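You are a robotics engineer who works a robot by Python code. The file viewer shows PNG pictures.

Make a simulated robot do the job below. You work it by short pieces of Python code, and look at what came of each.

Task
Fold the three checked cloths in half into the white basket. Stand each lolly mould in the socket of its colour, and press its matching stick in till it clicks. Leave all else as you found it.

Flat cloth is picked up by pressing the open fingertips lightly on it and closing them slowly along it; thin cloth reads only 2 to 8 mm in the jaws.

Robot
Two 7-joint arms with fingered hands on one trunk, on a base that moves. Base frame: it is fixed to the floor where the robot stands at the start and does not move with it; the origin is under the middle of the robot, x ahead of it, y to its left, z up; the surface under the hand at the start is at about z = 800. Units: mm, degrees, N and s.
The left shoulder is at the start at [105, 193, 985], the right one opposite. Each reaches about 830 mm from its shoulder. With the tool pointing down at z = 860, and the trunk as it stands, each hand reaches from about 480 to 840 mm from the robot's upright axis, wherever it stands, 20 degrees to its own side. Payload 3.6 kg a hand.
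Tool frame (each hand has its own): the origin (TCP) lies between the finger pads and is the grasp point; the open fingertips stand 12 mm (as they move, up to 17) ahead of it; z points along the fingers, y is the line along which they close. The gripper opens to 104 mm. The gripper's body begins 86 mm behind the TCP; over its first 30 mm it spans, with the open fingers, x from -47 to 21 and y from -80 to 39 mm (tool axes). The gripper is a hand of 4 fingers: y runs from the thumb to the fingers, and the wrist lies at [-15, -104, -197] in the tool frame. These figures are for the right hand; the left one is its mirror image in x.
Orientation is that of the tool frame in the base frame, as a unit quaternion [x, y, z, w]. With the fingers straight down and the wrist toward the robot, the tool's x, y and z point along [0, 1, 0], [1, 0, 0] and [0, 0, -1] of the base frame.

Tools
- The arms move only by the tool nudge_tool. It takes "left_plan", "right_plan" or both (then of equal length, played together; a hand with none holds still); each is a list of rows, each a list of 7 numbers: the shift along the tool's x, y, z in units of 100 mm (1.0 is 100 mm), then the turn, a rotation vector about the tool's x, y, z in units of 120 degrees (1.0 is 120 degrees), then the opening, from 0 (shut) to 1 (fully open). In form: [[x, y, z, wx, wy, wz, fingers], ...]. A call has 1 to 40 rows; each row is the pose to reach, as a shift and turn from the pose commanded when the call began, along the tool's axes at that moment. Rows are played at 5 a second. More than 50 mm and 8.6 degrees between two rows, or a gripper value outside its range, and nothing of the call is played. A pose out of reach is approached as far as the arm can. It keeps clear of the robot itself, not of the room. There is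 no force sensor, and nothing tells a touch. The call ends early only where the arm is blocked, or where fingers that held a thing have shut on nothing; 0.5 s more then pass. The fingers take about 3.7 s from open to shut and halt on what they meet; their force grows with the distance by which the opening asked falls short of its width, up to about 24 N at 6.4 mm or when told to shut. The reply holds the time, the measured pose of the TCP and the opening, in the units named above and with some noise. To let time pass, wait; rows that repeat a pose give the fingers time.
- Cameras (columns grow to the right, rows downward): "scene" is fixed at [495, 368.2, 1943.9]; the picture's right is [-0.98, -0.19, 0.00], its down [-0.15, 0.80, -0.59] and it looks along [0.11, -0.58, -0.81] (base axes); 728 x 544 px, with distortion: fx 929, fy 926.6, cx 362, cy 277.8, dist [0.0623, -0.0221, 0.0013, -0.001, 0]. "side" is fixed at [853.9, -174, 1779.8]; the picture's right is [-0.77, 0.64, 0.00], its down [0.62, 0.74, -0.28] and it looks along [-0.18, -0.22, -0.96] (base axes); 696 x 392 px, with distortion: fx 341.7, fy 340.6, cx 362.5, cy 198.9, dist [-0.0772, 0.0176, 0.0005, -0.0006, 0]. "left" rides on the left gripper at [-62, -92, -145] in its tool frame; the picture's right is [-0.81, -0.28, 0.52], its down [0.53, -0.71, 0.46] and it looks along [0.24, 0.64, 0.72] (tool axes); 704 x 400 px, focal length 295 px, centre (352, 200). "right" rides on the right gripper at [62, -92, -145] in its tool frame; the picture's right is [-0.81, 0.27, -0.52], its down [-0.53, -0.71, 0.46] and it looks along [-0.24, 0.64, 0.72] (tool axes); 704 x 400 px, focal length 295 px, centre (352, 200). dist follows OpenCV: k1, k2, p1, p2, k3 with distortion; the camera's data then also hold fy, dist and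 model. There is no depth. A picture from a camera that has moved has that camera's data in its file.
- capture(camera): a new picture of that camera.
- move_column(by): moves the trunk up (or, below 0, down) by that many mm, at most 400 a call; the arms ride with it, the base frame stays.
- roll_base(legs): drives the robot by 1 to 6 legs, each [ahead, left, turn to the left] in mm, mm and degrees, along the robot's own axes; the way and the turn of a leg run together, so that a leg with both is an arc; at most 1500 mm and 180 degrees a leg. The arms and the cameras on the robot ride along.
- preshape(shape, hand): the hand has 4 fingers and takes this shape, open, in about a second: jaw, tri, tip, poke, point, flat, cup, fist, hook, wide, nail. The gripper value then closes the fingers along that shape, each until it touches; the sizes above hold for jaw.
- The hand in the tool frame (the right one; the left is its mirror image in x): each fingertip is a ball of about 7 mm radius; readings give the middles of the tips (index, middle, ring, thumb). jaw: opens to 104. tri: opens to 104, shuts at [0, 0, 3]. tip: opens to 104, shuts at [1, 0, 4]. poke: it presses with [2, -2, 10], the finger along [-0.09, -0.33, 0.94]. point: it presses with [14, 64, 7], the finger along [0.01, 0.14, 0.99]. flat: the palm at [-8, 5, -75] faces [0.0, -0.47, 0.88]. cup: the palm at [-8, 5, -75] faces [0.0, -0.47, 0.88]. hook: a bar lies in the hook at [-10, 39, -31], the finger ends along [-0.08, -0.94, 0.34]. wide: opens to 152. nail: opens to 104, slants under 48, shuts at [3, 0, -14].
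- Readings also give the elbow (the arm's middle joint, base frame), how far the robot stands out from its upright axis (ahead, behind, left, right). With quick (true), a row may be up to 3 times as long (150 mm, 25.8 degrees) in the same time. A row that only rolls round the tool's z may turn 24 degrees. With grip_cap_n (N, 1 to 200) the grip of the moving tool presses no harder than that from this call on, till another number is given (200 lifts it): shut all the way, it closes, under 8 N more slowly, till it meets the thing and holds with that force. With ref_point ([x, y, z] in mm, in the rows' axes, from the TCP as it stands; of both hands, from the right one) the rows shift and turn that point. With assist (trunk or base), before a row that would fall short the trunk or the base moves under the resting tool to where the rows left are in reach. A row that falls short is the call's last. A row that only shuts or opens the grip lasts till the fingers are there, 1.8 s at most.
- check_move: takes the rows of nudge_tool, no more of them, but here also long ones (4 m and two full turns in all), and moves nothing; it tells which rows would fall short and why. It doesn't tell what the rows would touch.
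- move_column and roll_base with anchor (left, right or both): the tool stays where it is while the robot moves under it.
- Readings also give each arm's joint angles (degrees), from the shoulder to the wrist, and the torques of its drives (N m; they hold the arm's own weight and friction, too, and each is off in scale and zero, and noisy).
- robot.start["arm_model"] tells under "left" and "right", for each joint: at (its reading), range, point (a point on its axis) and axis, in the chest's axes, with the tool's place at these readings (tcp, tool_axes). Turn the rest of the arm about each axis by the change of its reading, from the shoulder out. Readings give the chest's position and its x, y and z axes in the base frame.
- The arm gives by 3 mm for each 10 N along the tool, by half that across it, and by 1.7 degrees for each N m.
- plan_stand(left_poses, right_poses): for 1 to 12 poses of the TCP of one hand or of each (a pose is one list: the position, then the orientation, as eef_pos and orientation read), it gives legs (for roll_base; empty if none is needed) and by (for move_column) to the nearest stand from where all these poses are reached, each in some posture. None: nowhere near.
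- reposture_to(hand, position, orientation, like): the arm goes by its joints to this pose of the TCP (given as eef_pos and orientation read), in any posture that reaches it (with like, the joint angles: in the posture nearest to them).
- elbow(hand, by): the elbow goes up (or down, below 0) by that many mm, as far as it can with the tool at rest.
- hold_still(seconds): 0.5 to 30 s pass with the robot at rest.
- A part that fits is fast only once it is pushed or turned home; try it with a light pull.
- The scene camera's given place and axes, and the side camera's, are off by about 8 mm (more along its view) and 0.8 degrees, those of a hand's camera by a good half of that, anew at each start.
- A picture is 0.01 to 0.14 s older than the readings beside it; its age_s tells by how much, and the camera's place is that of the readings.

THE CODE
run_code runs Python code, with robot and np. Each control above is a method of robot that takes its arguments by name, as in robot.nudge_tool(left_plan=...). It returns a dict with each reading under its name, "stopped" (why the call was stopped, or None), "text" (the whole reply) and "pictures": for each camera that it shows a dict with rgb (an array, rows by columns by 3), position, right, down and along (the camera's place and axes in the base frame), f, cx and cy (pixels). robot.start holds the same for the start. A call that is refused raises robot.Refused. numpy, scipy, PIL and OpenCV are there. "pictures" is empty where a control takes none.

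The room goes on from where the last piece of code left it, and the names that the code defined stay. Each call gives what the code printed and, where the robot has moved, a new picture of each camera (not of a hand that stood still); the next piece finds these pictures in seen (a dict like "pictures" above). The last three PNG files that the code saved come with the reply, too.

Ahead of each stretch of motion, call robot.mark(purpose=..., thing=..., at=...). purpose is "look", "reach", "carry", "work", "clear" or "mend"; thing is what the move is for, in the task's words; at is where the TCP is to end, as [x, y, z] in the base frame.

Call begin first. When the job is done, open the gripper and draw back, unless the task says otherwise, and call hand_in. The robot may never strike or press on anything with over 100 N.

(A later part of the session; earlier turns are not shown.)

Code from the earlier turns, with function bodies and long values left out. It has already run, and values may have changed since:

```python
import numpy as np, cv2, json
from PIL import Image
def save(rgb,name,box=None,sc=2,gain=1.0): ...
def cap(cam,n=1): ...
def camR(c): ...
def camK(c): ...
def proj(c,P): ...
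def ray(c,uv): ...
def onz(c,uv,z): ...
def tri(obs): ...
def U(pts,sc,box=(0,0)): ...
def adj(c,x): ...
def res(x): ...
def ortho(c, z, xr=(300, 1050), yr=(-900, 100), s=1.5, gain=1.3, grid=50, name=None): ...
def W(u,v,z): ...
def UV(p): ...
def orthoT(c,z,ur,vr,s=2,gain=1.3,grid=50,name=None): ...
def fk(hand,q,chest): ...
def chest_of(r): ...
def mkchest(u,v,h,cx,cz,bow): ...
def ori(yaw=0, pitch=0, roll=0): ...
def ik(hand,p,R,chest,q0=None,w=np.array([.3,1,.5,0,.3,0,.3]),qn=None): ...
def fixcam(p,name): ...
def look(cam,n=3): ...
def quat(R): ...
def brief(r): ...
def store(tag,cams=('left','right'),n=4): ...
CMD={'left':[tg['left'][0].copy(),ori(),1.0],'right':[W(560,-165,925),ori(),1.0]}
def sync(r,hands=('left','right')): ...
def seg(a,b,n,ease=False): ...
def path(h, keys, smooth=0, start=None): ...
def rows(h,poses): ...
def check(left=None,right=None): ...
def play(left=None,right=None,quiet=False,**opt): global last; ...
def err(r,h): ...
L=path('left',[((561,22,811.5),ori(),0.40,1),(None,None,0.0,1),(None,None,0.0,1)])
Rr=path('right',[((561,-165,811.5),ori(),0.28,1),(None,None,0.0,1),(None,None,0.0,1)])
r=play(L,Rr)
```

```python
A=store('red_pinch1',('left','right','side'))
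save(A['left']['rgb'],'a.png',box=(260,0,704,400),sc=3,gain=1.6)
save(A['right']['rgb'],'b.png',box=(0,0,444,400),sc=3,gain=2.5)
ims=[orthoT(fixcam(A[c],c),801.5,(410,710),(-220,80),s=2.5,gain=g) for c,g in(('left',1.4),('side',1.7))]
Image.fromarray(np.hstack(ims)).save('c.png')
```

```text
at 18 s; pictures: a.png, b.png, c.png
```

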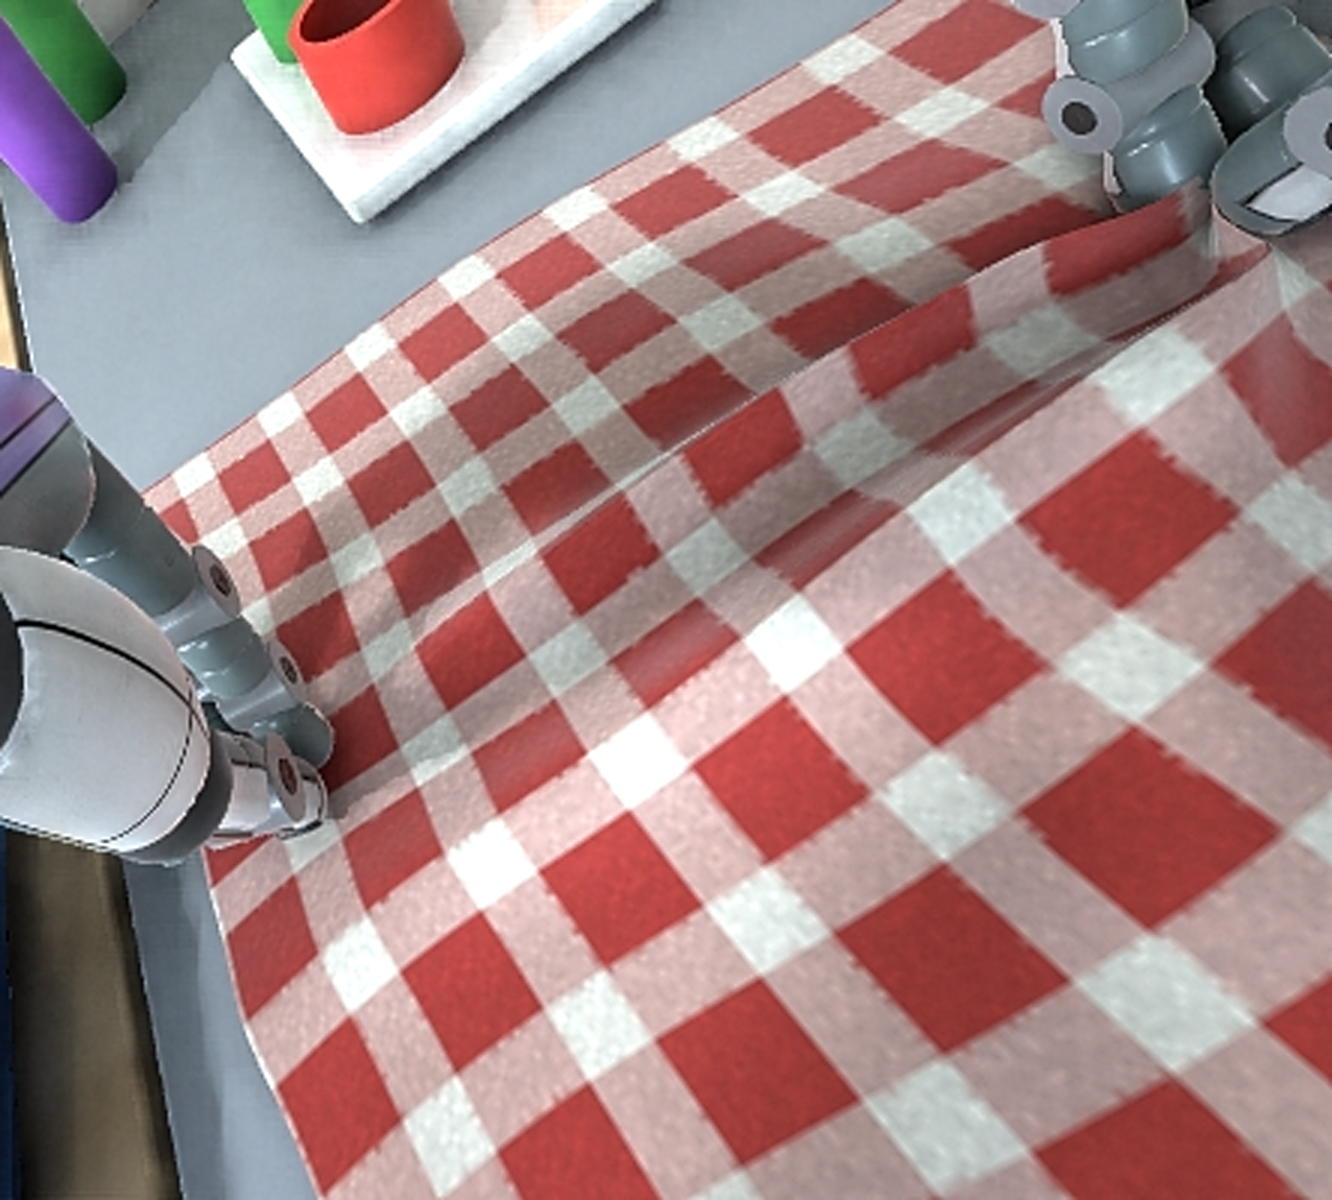

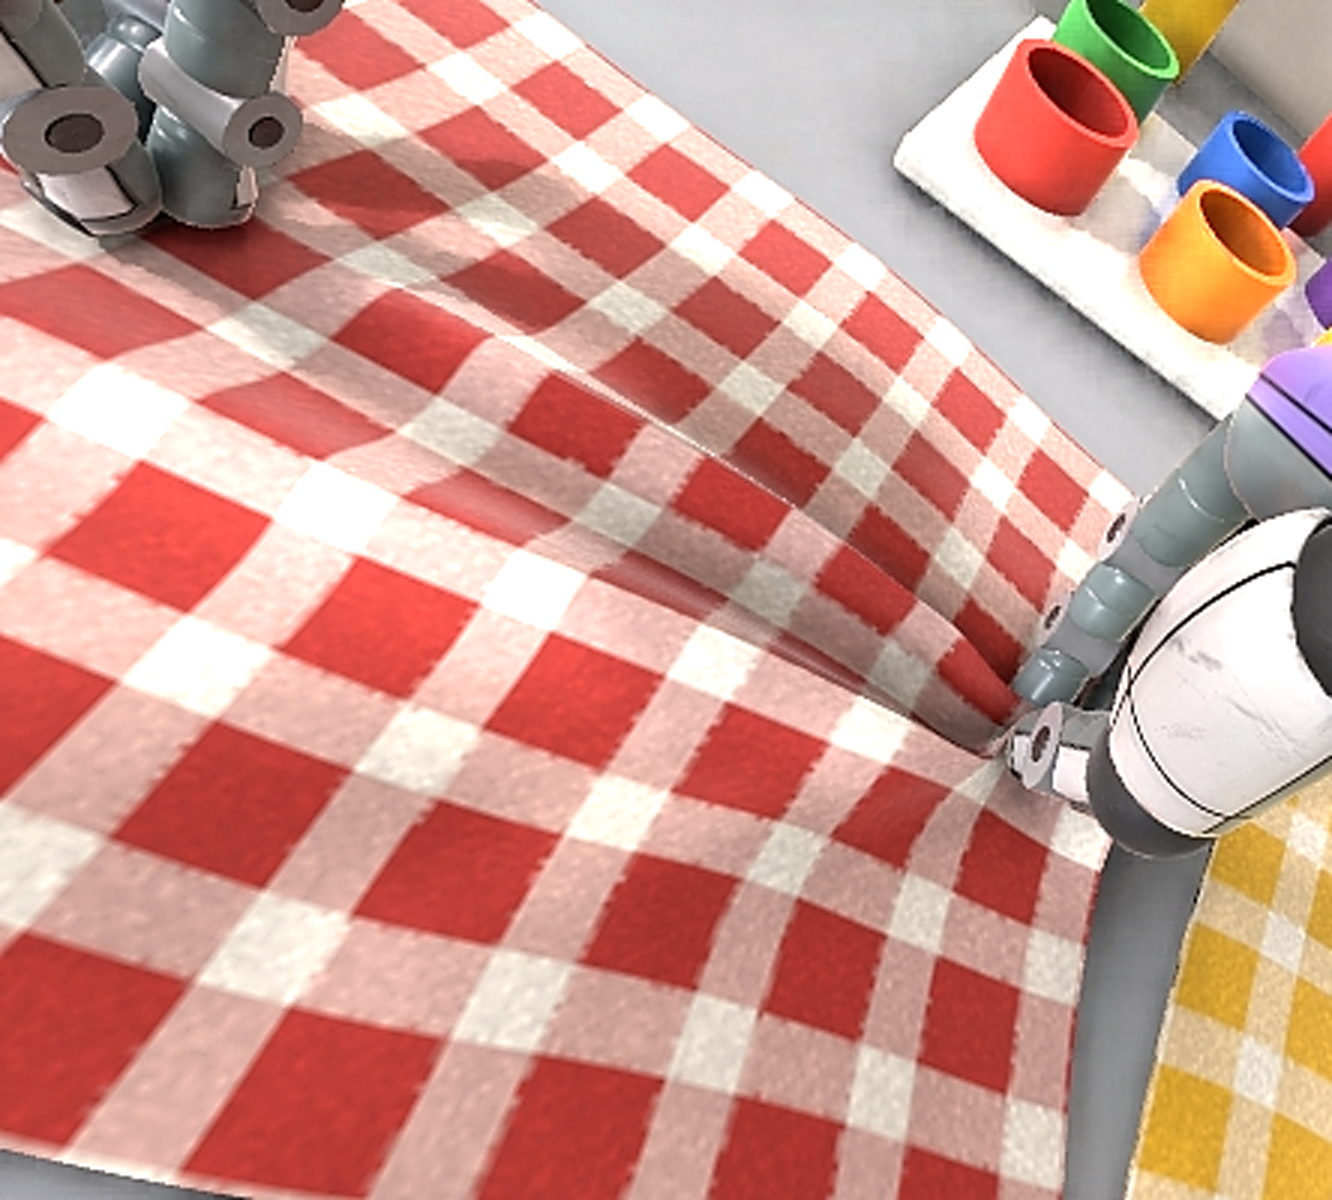

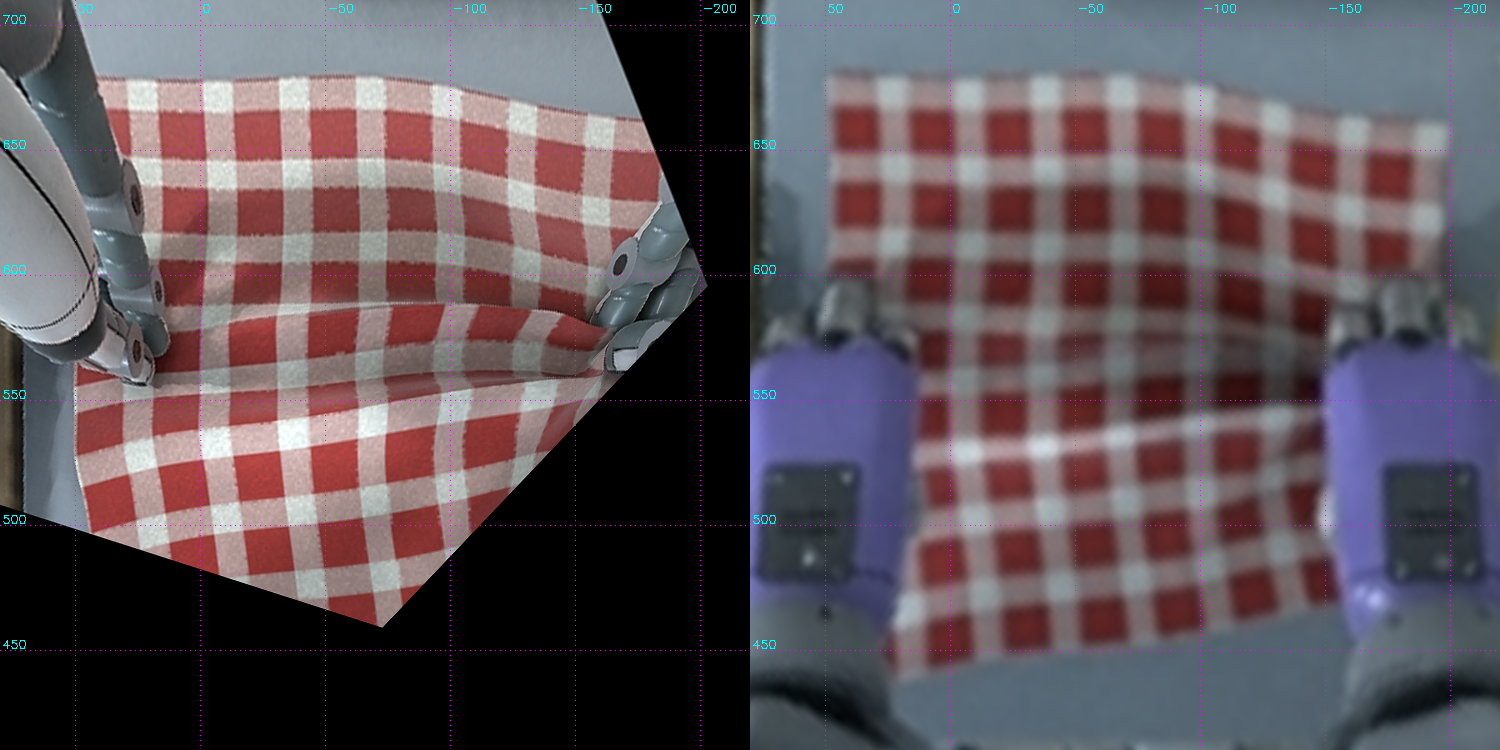

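```python
robot.mark(purpose='mend',thing='red checked cloth',at=W(563,20,835).round().tolist())
L=path('left',[((563,22,822),ori(),0.1,2),((563,20,836),ori(),0.5,6)]); Rr=path('right',[((562,-165,818),ori(),0,2),((562,-165,845),ori(),0,6)])
r=play(L,Rr); err(r,'left'); err(r,'right')
A=store('red_pinch2',('left','right','side'))
save(A['left']['rgb'],'a.png',box=(260,0,704,400),sc=3,gain=1.6)
save(A['right']['rgb'],'b.png',box=(0,0,444,400),sc=3,gain=2.5)
```

```text
left joints allow a turn about the tool's z of: [110.0, -90.0]
right joints allow a turn about the tool's z of: [60.0, -190.0]
left uvz [563.2  19.4 834.6] open 50.6 elbow [262. 230. 952.] q [ 67.   6. -50.  90.   8. -85.  45.]
right uvz [ 562.1 -165.5  844.4] open 1.2 elbow [ 226. -313.  930.] q [ 48.  28. -18. 109.  18. -86.  29.]
t 20.2 base [2.1, -2.6, -0.0] chest [50.1, 0.0, 1189.1] out [630.0, 260.0, 270.0, 410.0]
left dev [ 0.2 -0.6 -1.4] rot [0. 0. 0.] tq [18.48, -3.43, 3.45, 4.89, -0.26, 0.19, 0.19] tips [[-6.5, 33.5, 3.3], [10.4, 33.6, 4.2], [27.3, 32.7, -0.5], [1.0, -33.6, 2.8]] open 50.6
right dev [ 0.1 -0.5 -0.6] rot [-0.   0.2  0.1] tq [12.27, 4.2, 4.13, 4.96, -0.28, 0.64, -0.03] tips [[5.4, 5.3, 3.0], [-12.6, 9.3, 4.6], [-28.0, 3.2, 1.2], [-1.1, 1.9, -1.7]] open 1.2
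at 21 s; pictures: scene, right, left, side, a.png, b.png
```

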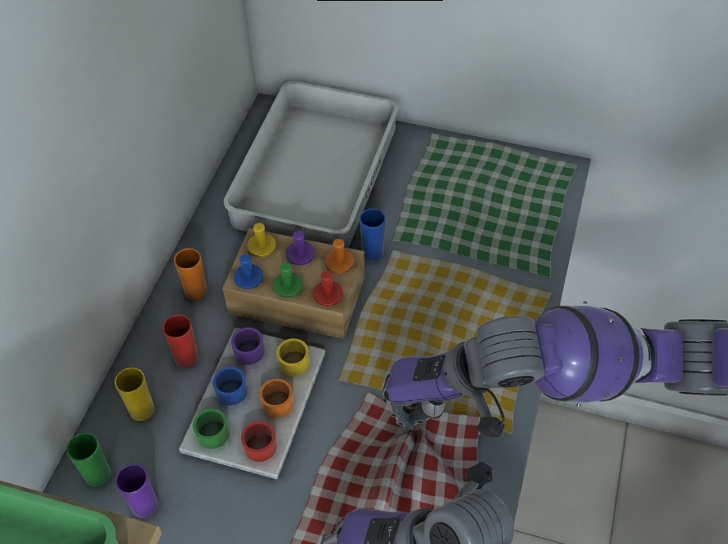

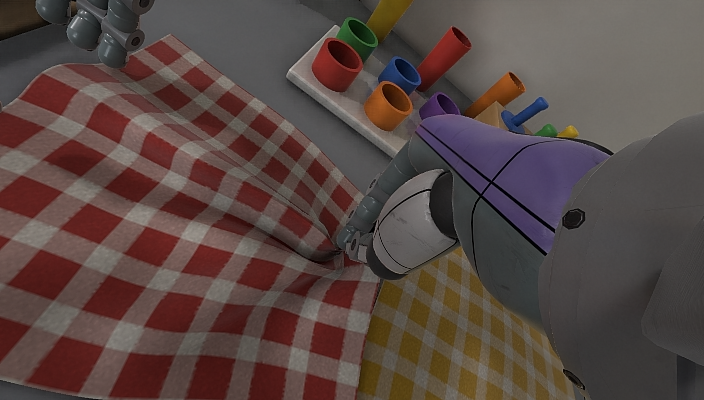

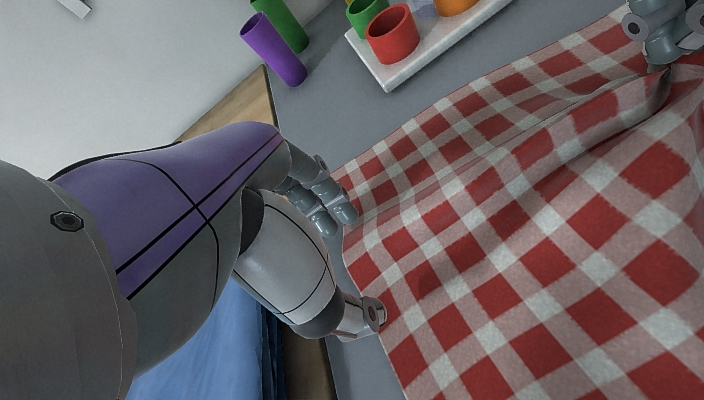

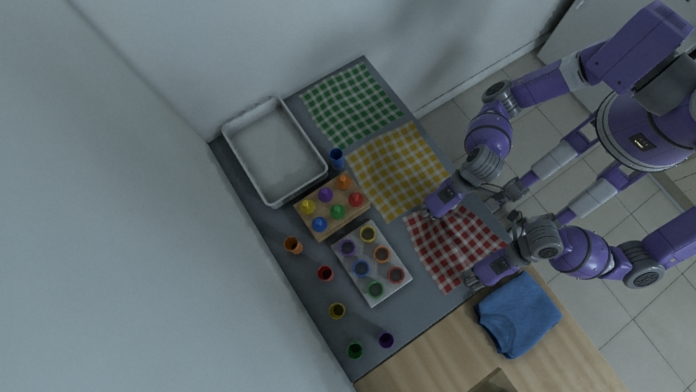

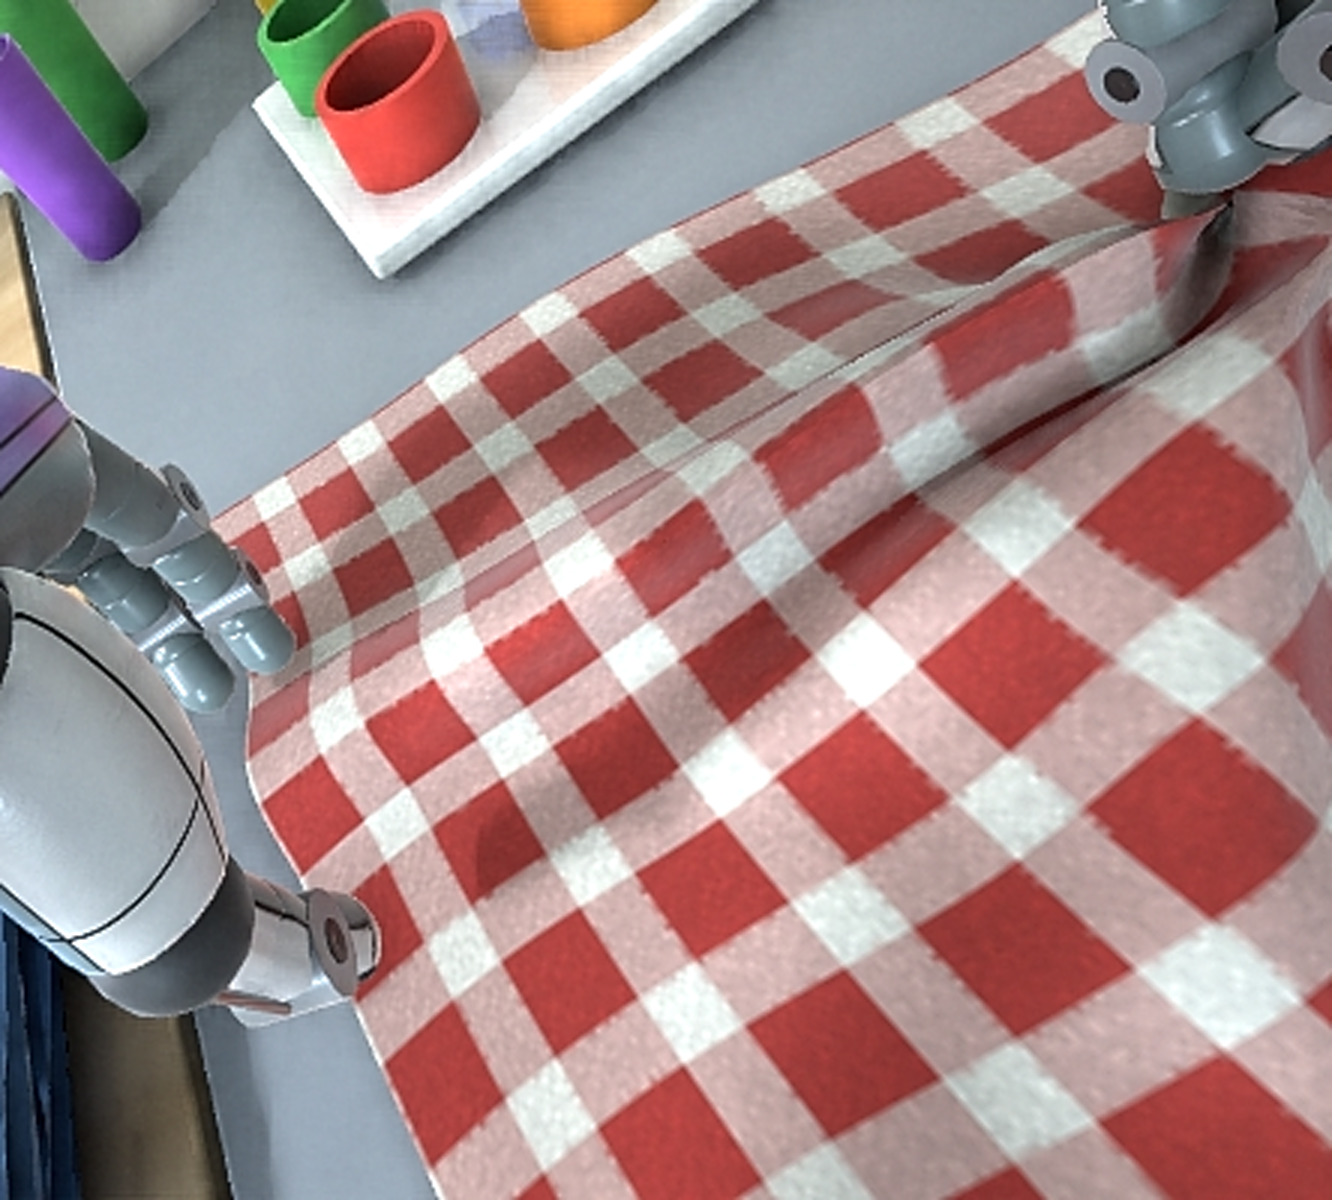

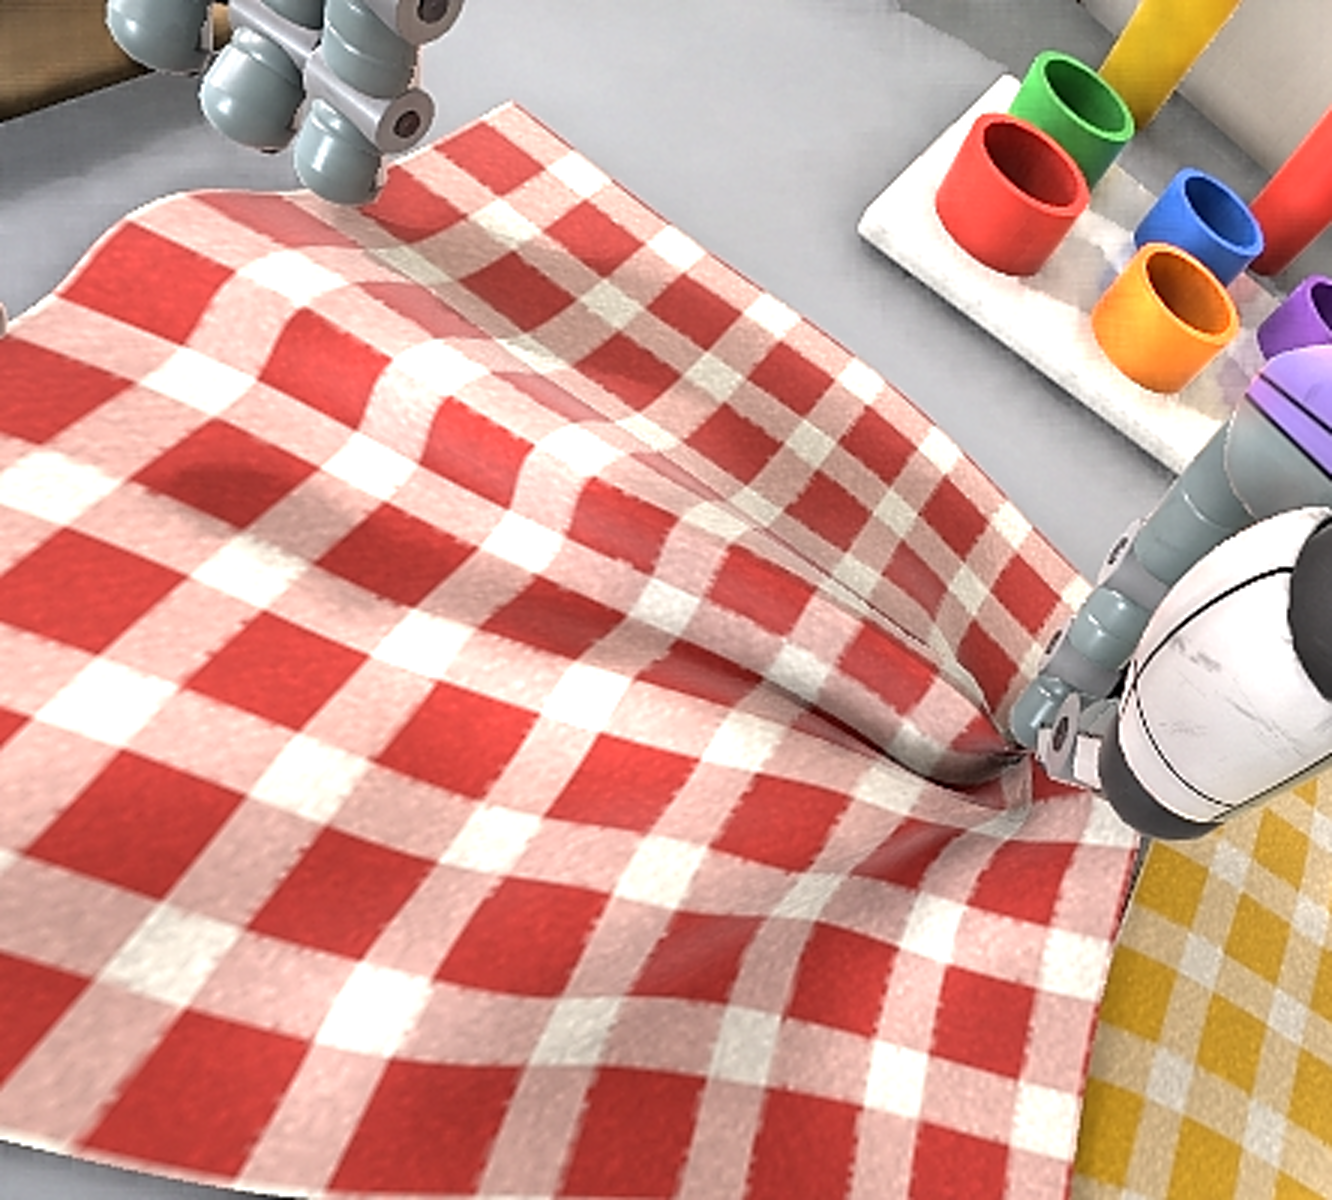

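```python
ims=[orthoT(fixcam(A[c],c),z,(410,710),(-220,80),s=2.5,gain=g) for c,g,z in(('left',1.4,801.5),('side',1.7,801.5),('left',1.4,812),('right',2.2,812))]
Image.fromarray(np.vstack([np.hstack(ims[:2]),np.hstack(ims[2:])])).save('c.png')
cl=fixcam(A['left'],'left'); cr=fixcam(A['right'],'right')
for nm,a,b in(('4th white',(394,818),(187,376)),('5th white',(335,720),(290,278)),('4th white 2',(515,742),(370,462)),('5th white2',(452,640),(425,365))):
    p,e=tri([(cl,np.array(a)/3+[260,0]),(cr,np.array(b)/3)]); print(nm,UV(p),e)
```

```text
4th white [551.5   5.1 819.3] [array([-0.3, -0.5]), array([-0.5,  0.5])]
5th white [575.9   7.5 824.5] [array([-1. , -1.7]), array([-1.5,  1.7])]
4th white 2 [556.9 -22.3 813.4] [array([-1.1, -2.1]), array([-1.8,  1.7])]
5th white2 [570.7 -23.4 833.5] [array([-0.2, -0.3]), array([-0.2,  0.3])]
at 21 s; pictures: c.png
```

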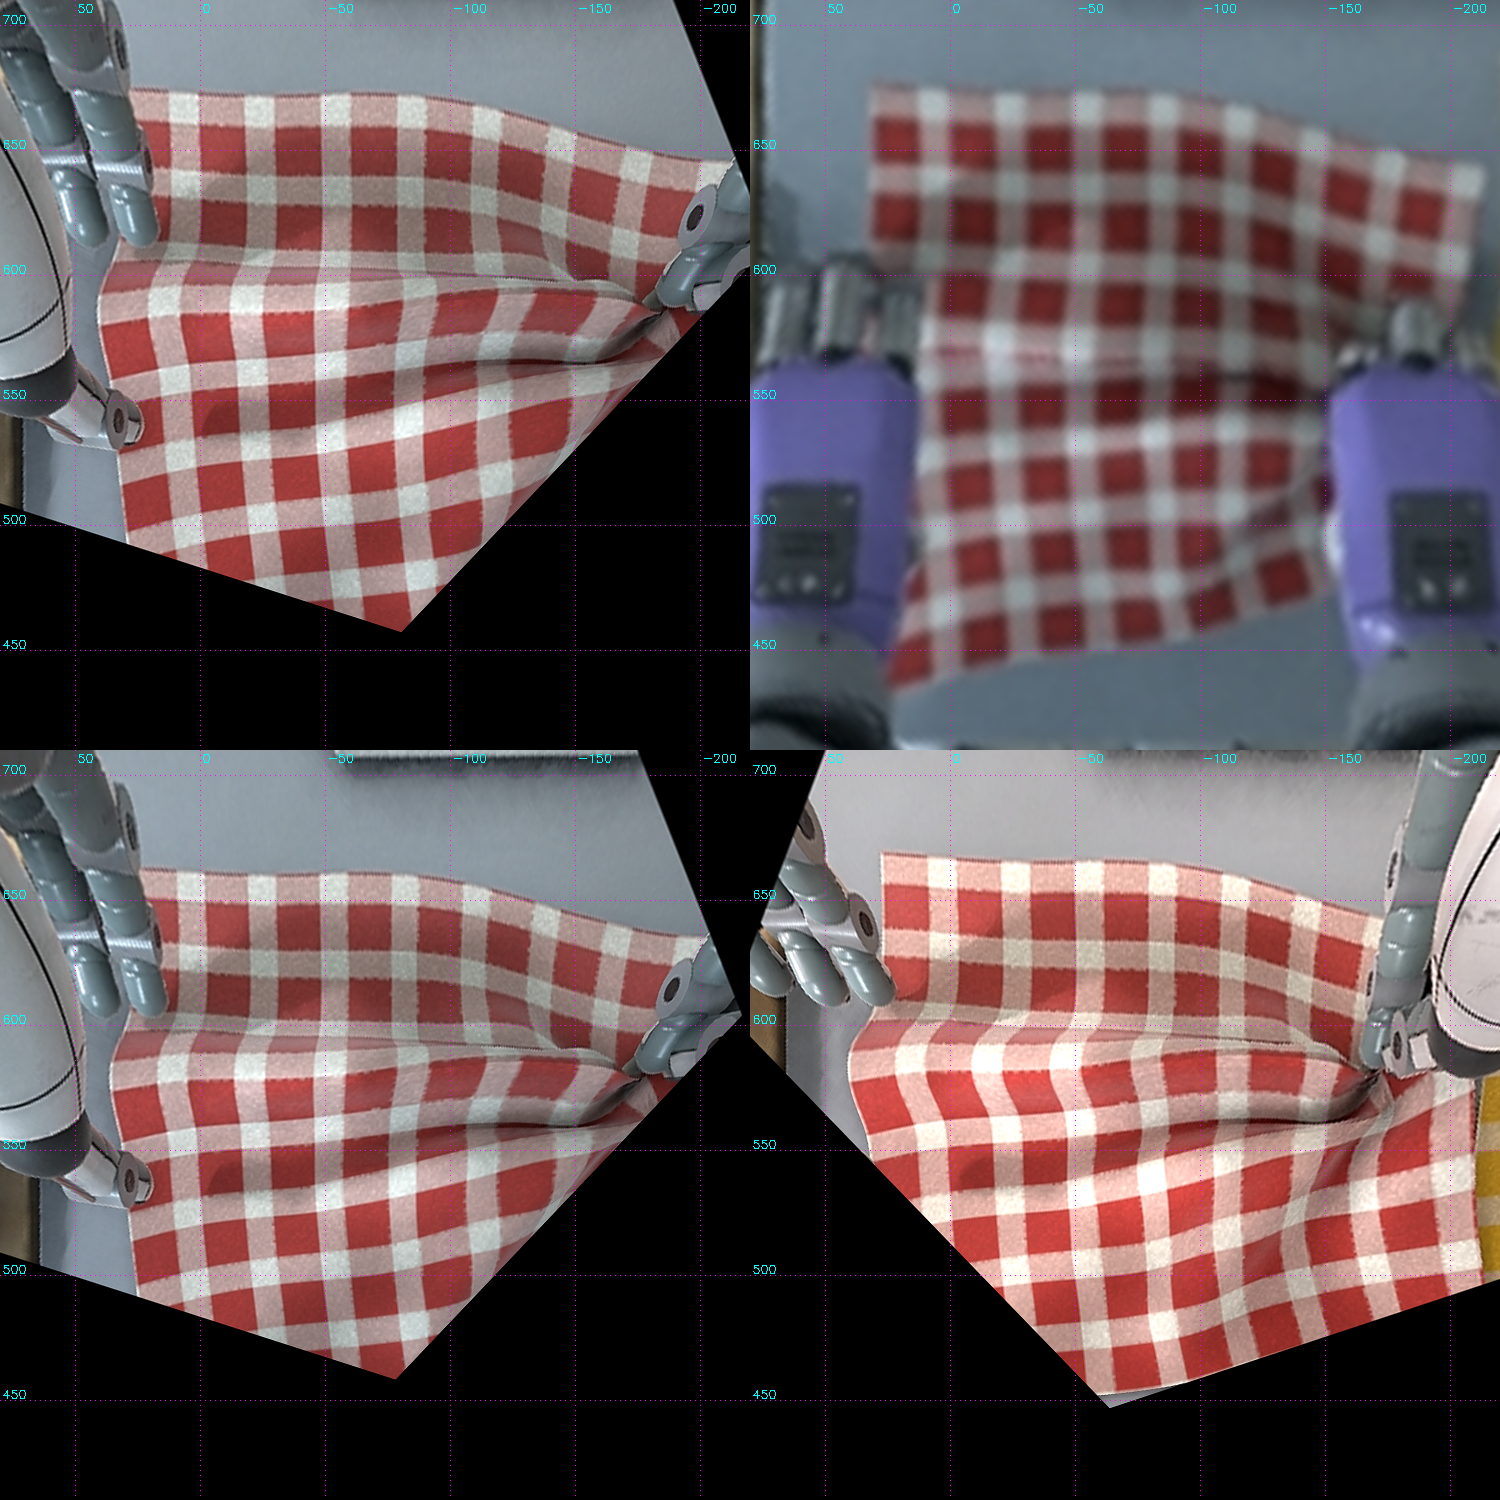

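```python
robot.mark(purpose='mend',thing='red checked cloth',at=W(560,6,811).round().tolist())
L=path('left',[((560,8,832),ori(),0.58,2),((560,6,818),None,None,2),((560,6,811),None,None,2),(None,None,0.0,1),(None,None,0.0,1)])
r=play(L); err(r,'left'); err(r,'right')
A=store('red_pinch3',('left','right'))
save(A['left']['rgb'],'a.png',box=(260,0,704,400),sc=3,gain=1.6)
save(A['right']['rgb'],'b.png',box=(0,0,444,400),sc=3,gain=2.5)
```

```text
left joints allow a turn about the tool's z of: [110.0, -40.0]
left uvz [560.1   5.1 813. ] open 7.7 elbow [256. 221. 946.] q [ 65.   4. -51.  87.   6. -82.  46.]
right uvz [ 561.8 -164.8  844.1] open 0.5 elbow [ 226. -313.  930.] q [ 48.  28. -18. 109.  18. -86.  29.]
t 25.9 base [2.2, -2.5, -0.0] chest [49.7, 0.3, 1189.2] out [610.0, 260.0, 260.0, 410.0]
left dev [ 0.1 -0.9  2. ] rot [-0.1 -0.3  0. ] tq [14.64, -2.54, 2.4, 3.44, -0.14, -0.28, -0.04] tips [[-4.7, 4.2, 4.3], [10.5, 13.2, 0.8], [28.7, 9.6, 0.6], [1.6, -4.3, 0.2]] open 7.7
right dev [-0.2  0.2 -0.9] rot [-0.   0.2  0.1] tq [12.1, 4.2, 4.32, 4.95, -0.52, 0.56, -0.06] tips [[3.3, 4.6, 3.3], [-11.6, 12.6, 4.9], [-28.2, 3.1, -0.1], [-2.0, 1.7, -0.5]] open 0.5
at 26 s; pictures: scene, left, side, a.png, b.png
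```

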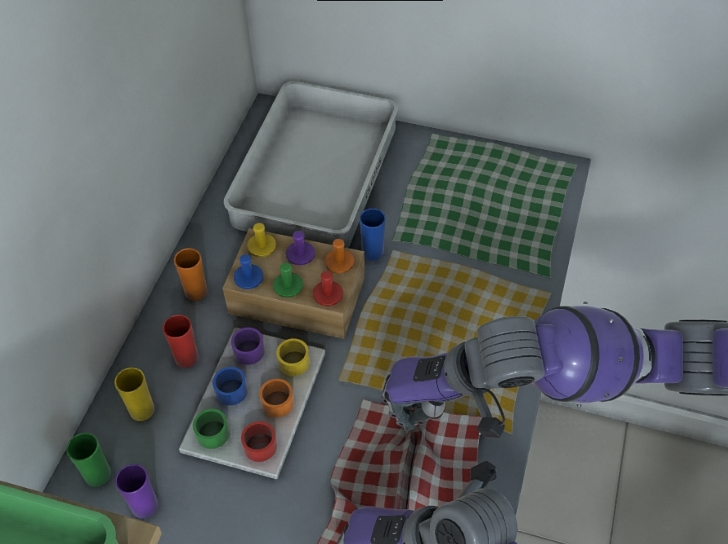

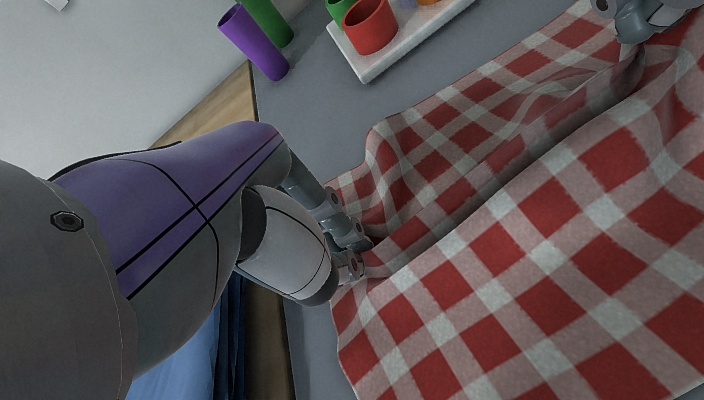

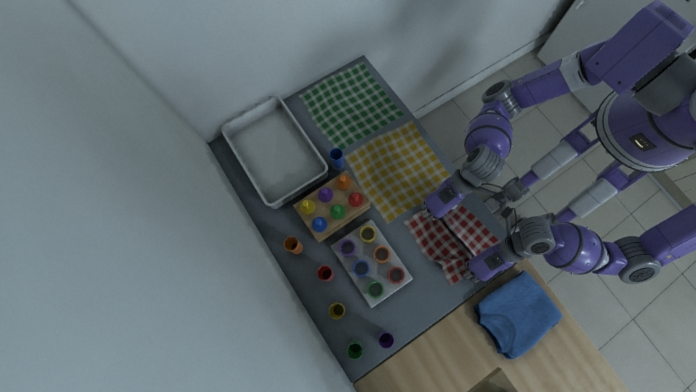

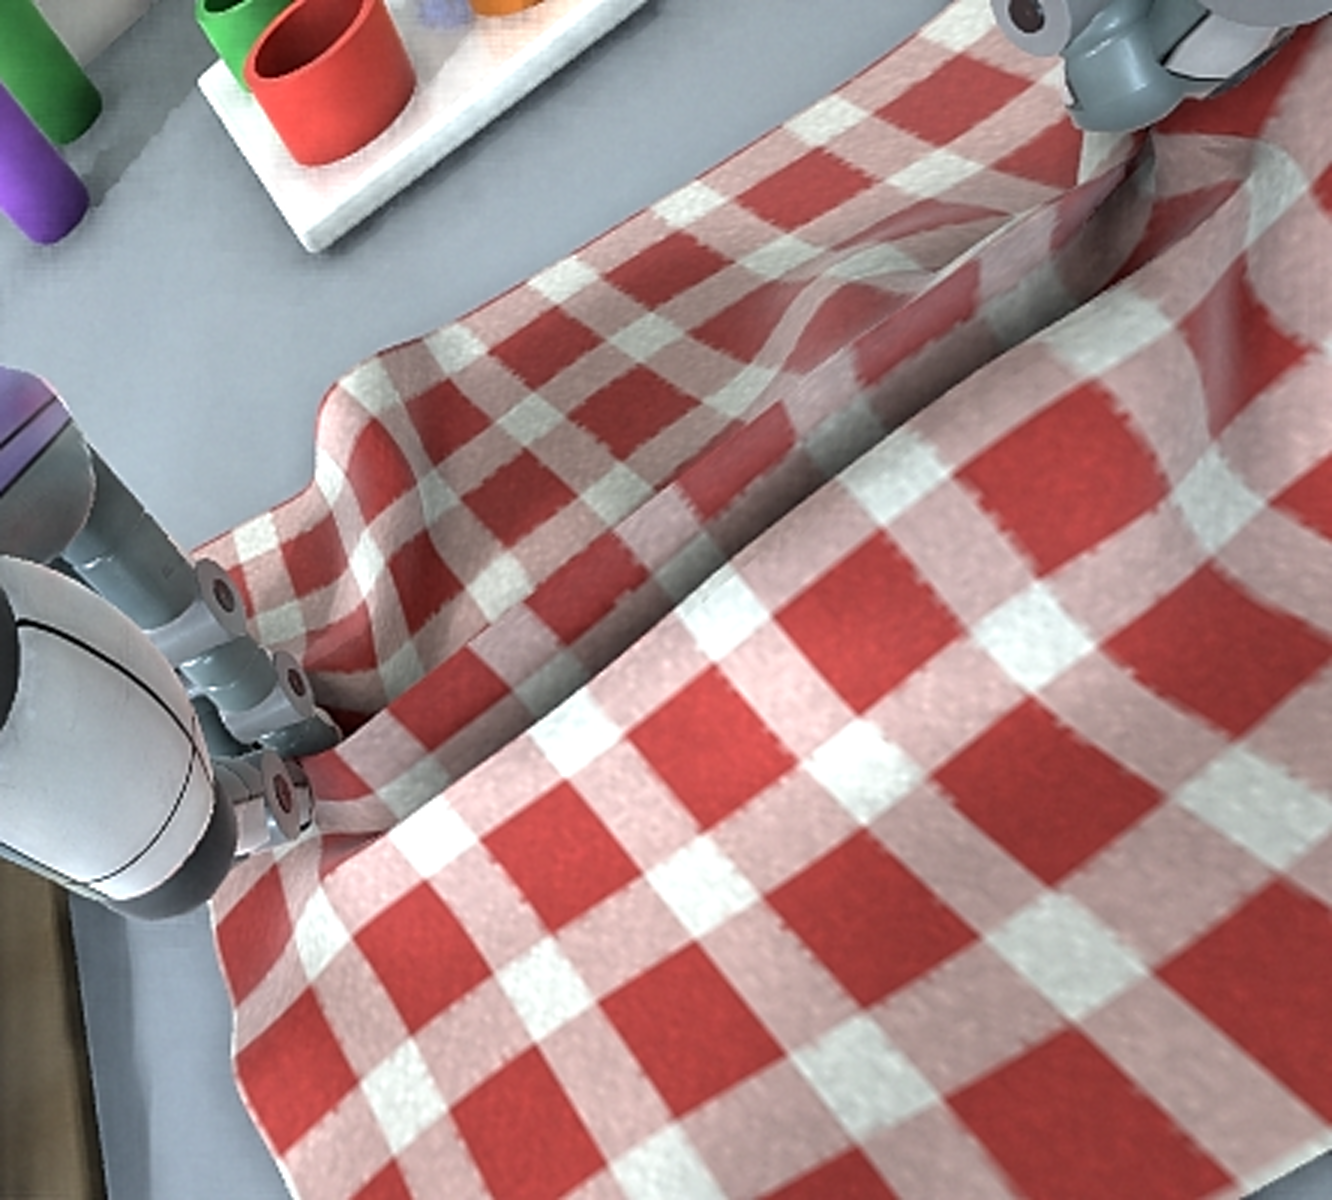

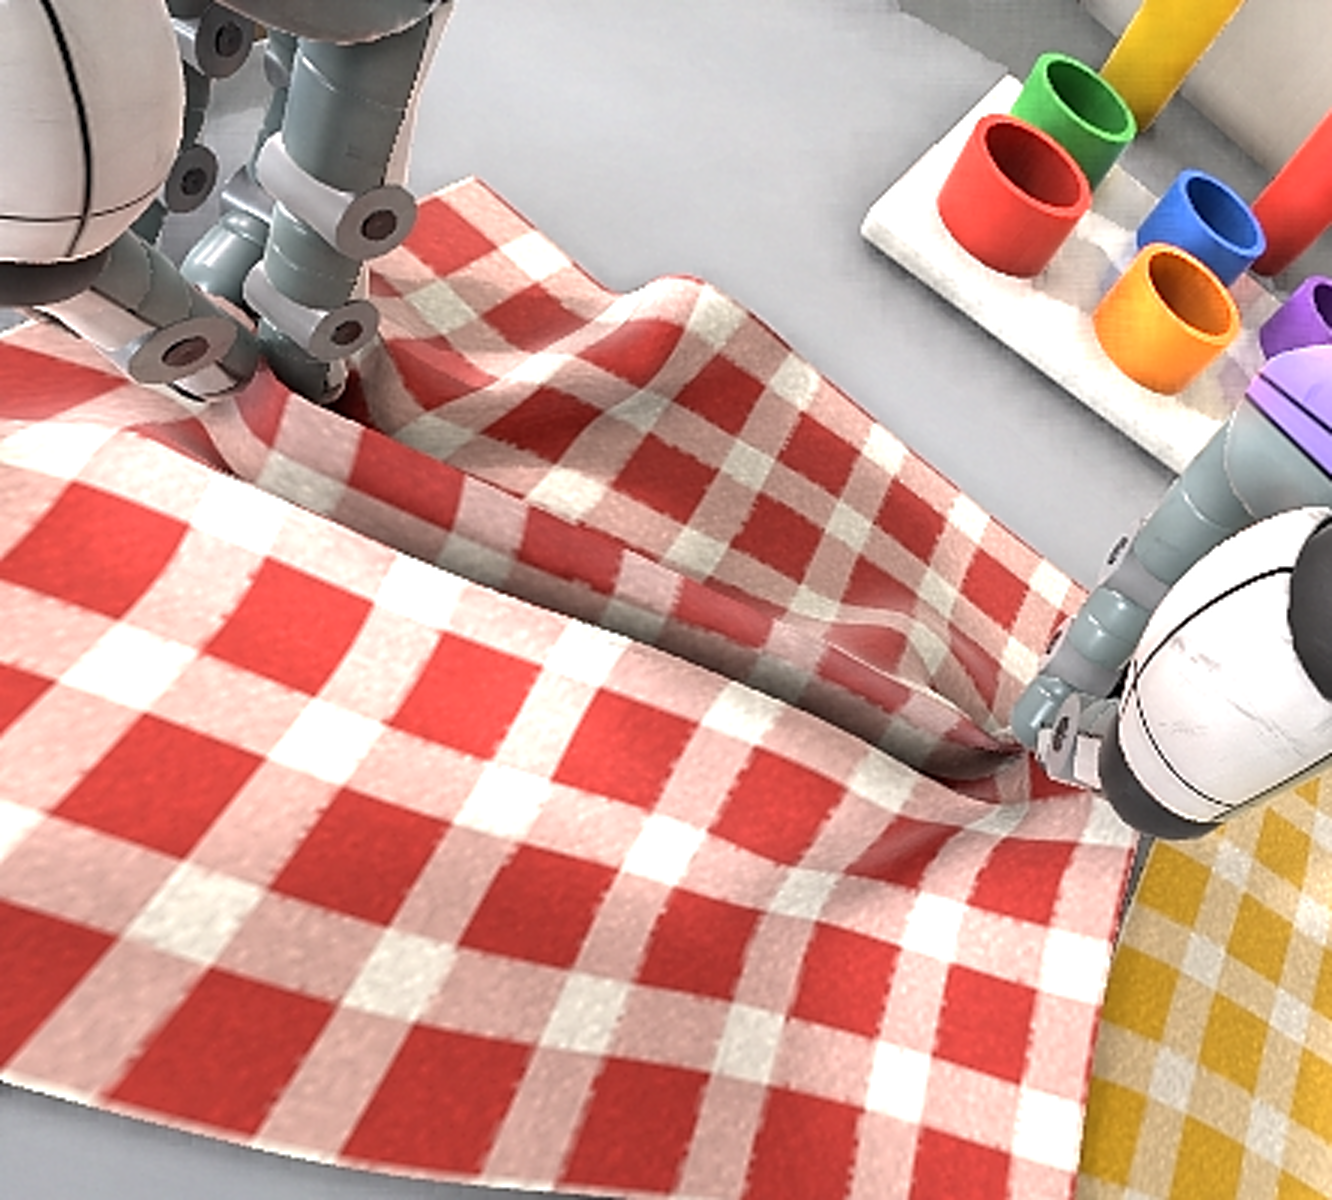

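```python
robot.mark(purpose='work',thing='red checked cloth',at=W(560,-78,975).round().tolist())
L=path('left',[((560,8,845),ori(),0,4),((560,14,975),ori(pitch=6),0,9)],smooth=1); Rr=path('right',[((561,-165,848),ori(),0,4),((560,-166,975),ori(pitch=6),0,9)],smooth=1)
print(check(L,Rr)[:200])
r=play(L,Rr); err(r,'left'); err(r,'right')
A=store('red_lift',('left','right','scene'))
save(A['left']['rgb'],'a.png',box=(260,0,704,400),sc=3,gain=1.6)
save(A['right']['rgb'],'b.png',box=(0,0,444,400),sc=3,gain=2.5)
save(A['scene']['rgb'],'c.png',box=(260,300,560,544),sc=4,gain=1.5)
```

```text
every row is in reach
left fingertips at the last pose, as now bent (base frame): [[562.0, -48.0, 969.0], [570.0, -31.0, 973.0], [566.0, -13.0, 974.0], [555.0, -38.0, 972.0]]
right fingertips at the l
left joints allow a turn about the tool's z of: [140.0, -30.0]
right joints allow a turn about the tool's z of: [30.0, -210.0]
left uvz [559.   11.8 973.9] open 1.2 elbow [ 318.  260. 1032.] q [ 86.  11. -57. 102.  22. -98.  56.]
right uvz [ 560.3 -164.1  974.4] open 0.5 elbow [ 272. -315.  963.] q [  60.   30.  -15.  120.   22. -102.   30.]
t 29.6 base [2.1, -2.6, -0.0] chest [50.3, -0.0, 1188.7] out [610.0, 260.0, 290.0, 410.0]
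left dev [-1.  -2.2 -1.1] rot [-0.3  0.1 -0.1] tq [20.91, 1.71, 5.72, 2.18, -0.72, -0.73, -0.22] tips [[-6.4, 6.1, 4.8], [11.1, 11.6, 1.7], [27.9, 3.2, -0.1], [1.6, -3.3, 0.9]] open 1.2
right dev [ 0.3  1.9 -0.6] rot [ 0.1 -0.   0.4] tq [13.4, 5.99, 5.36, 2.95, -1.34, -0.04, -0.23] tips [[3.3, 4.6, 3.3], [-12.7, 11.7, 4.6], [-28.2, 3.1, -0.1], [-2.4, 2.8, -0.9]] open 0.5
at 31 s; pictures: scene, right, left, side, a.png, b.png, c.png
```

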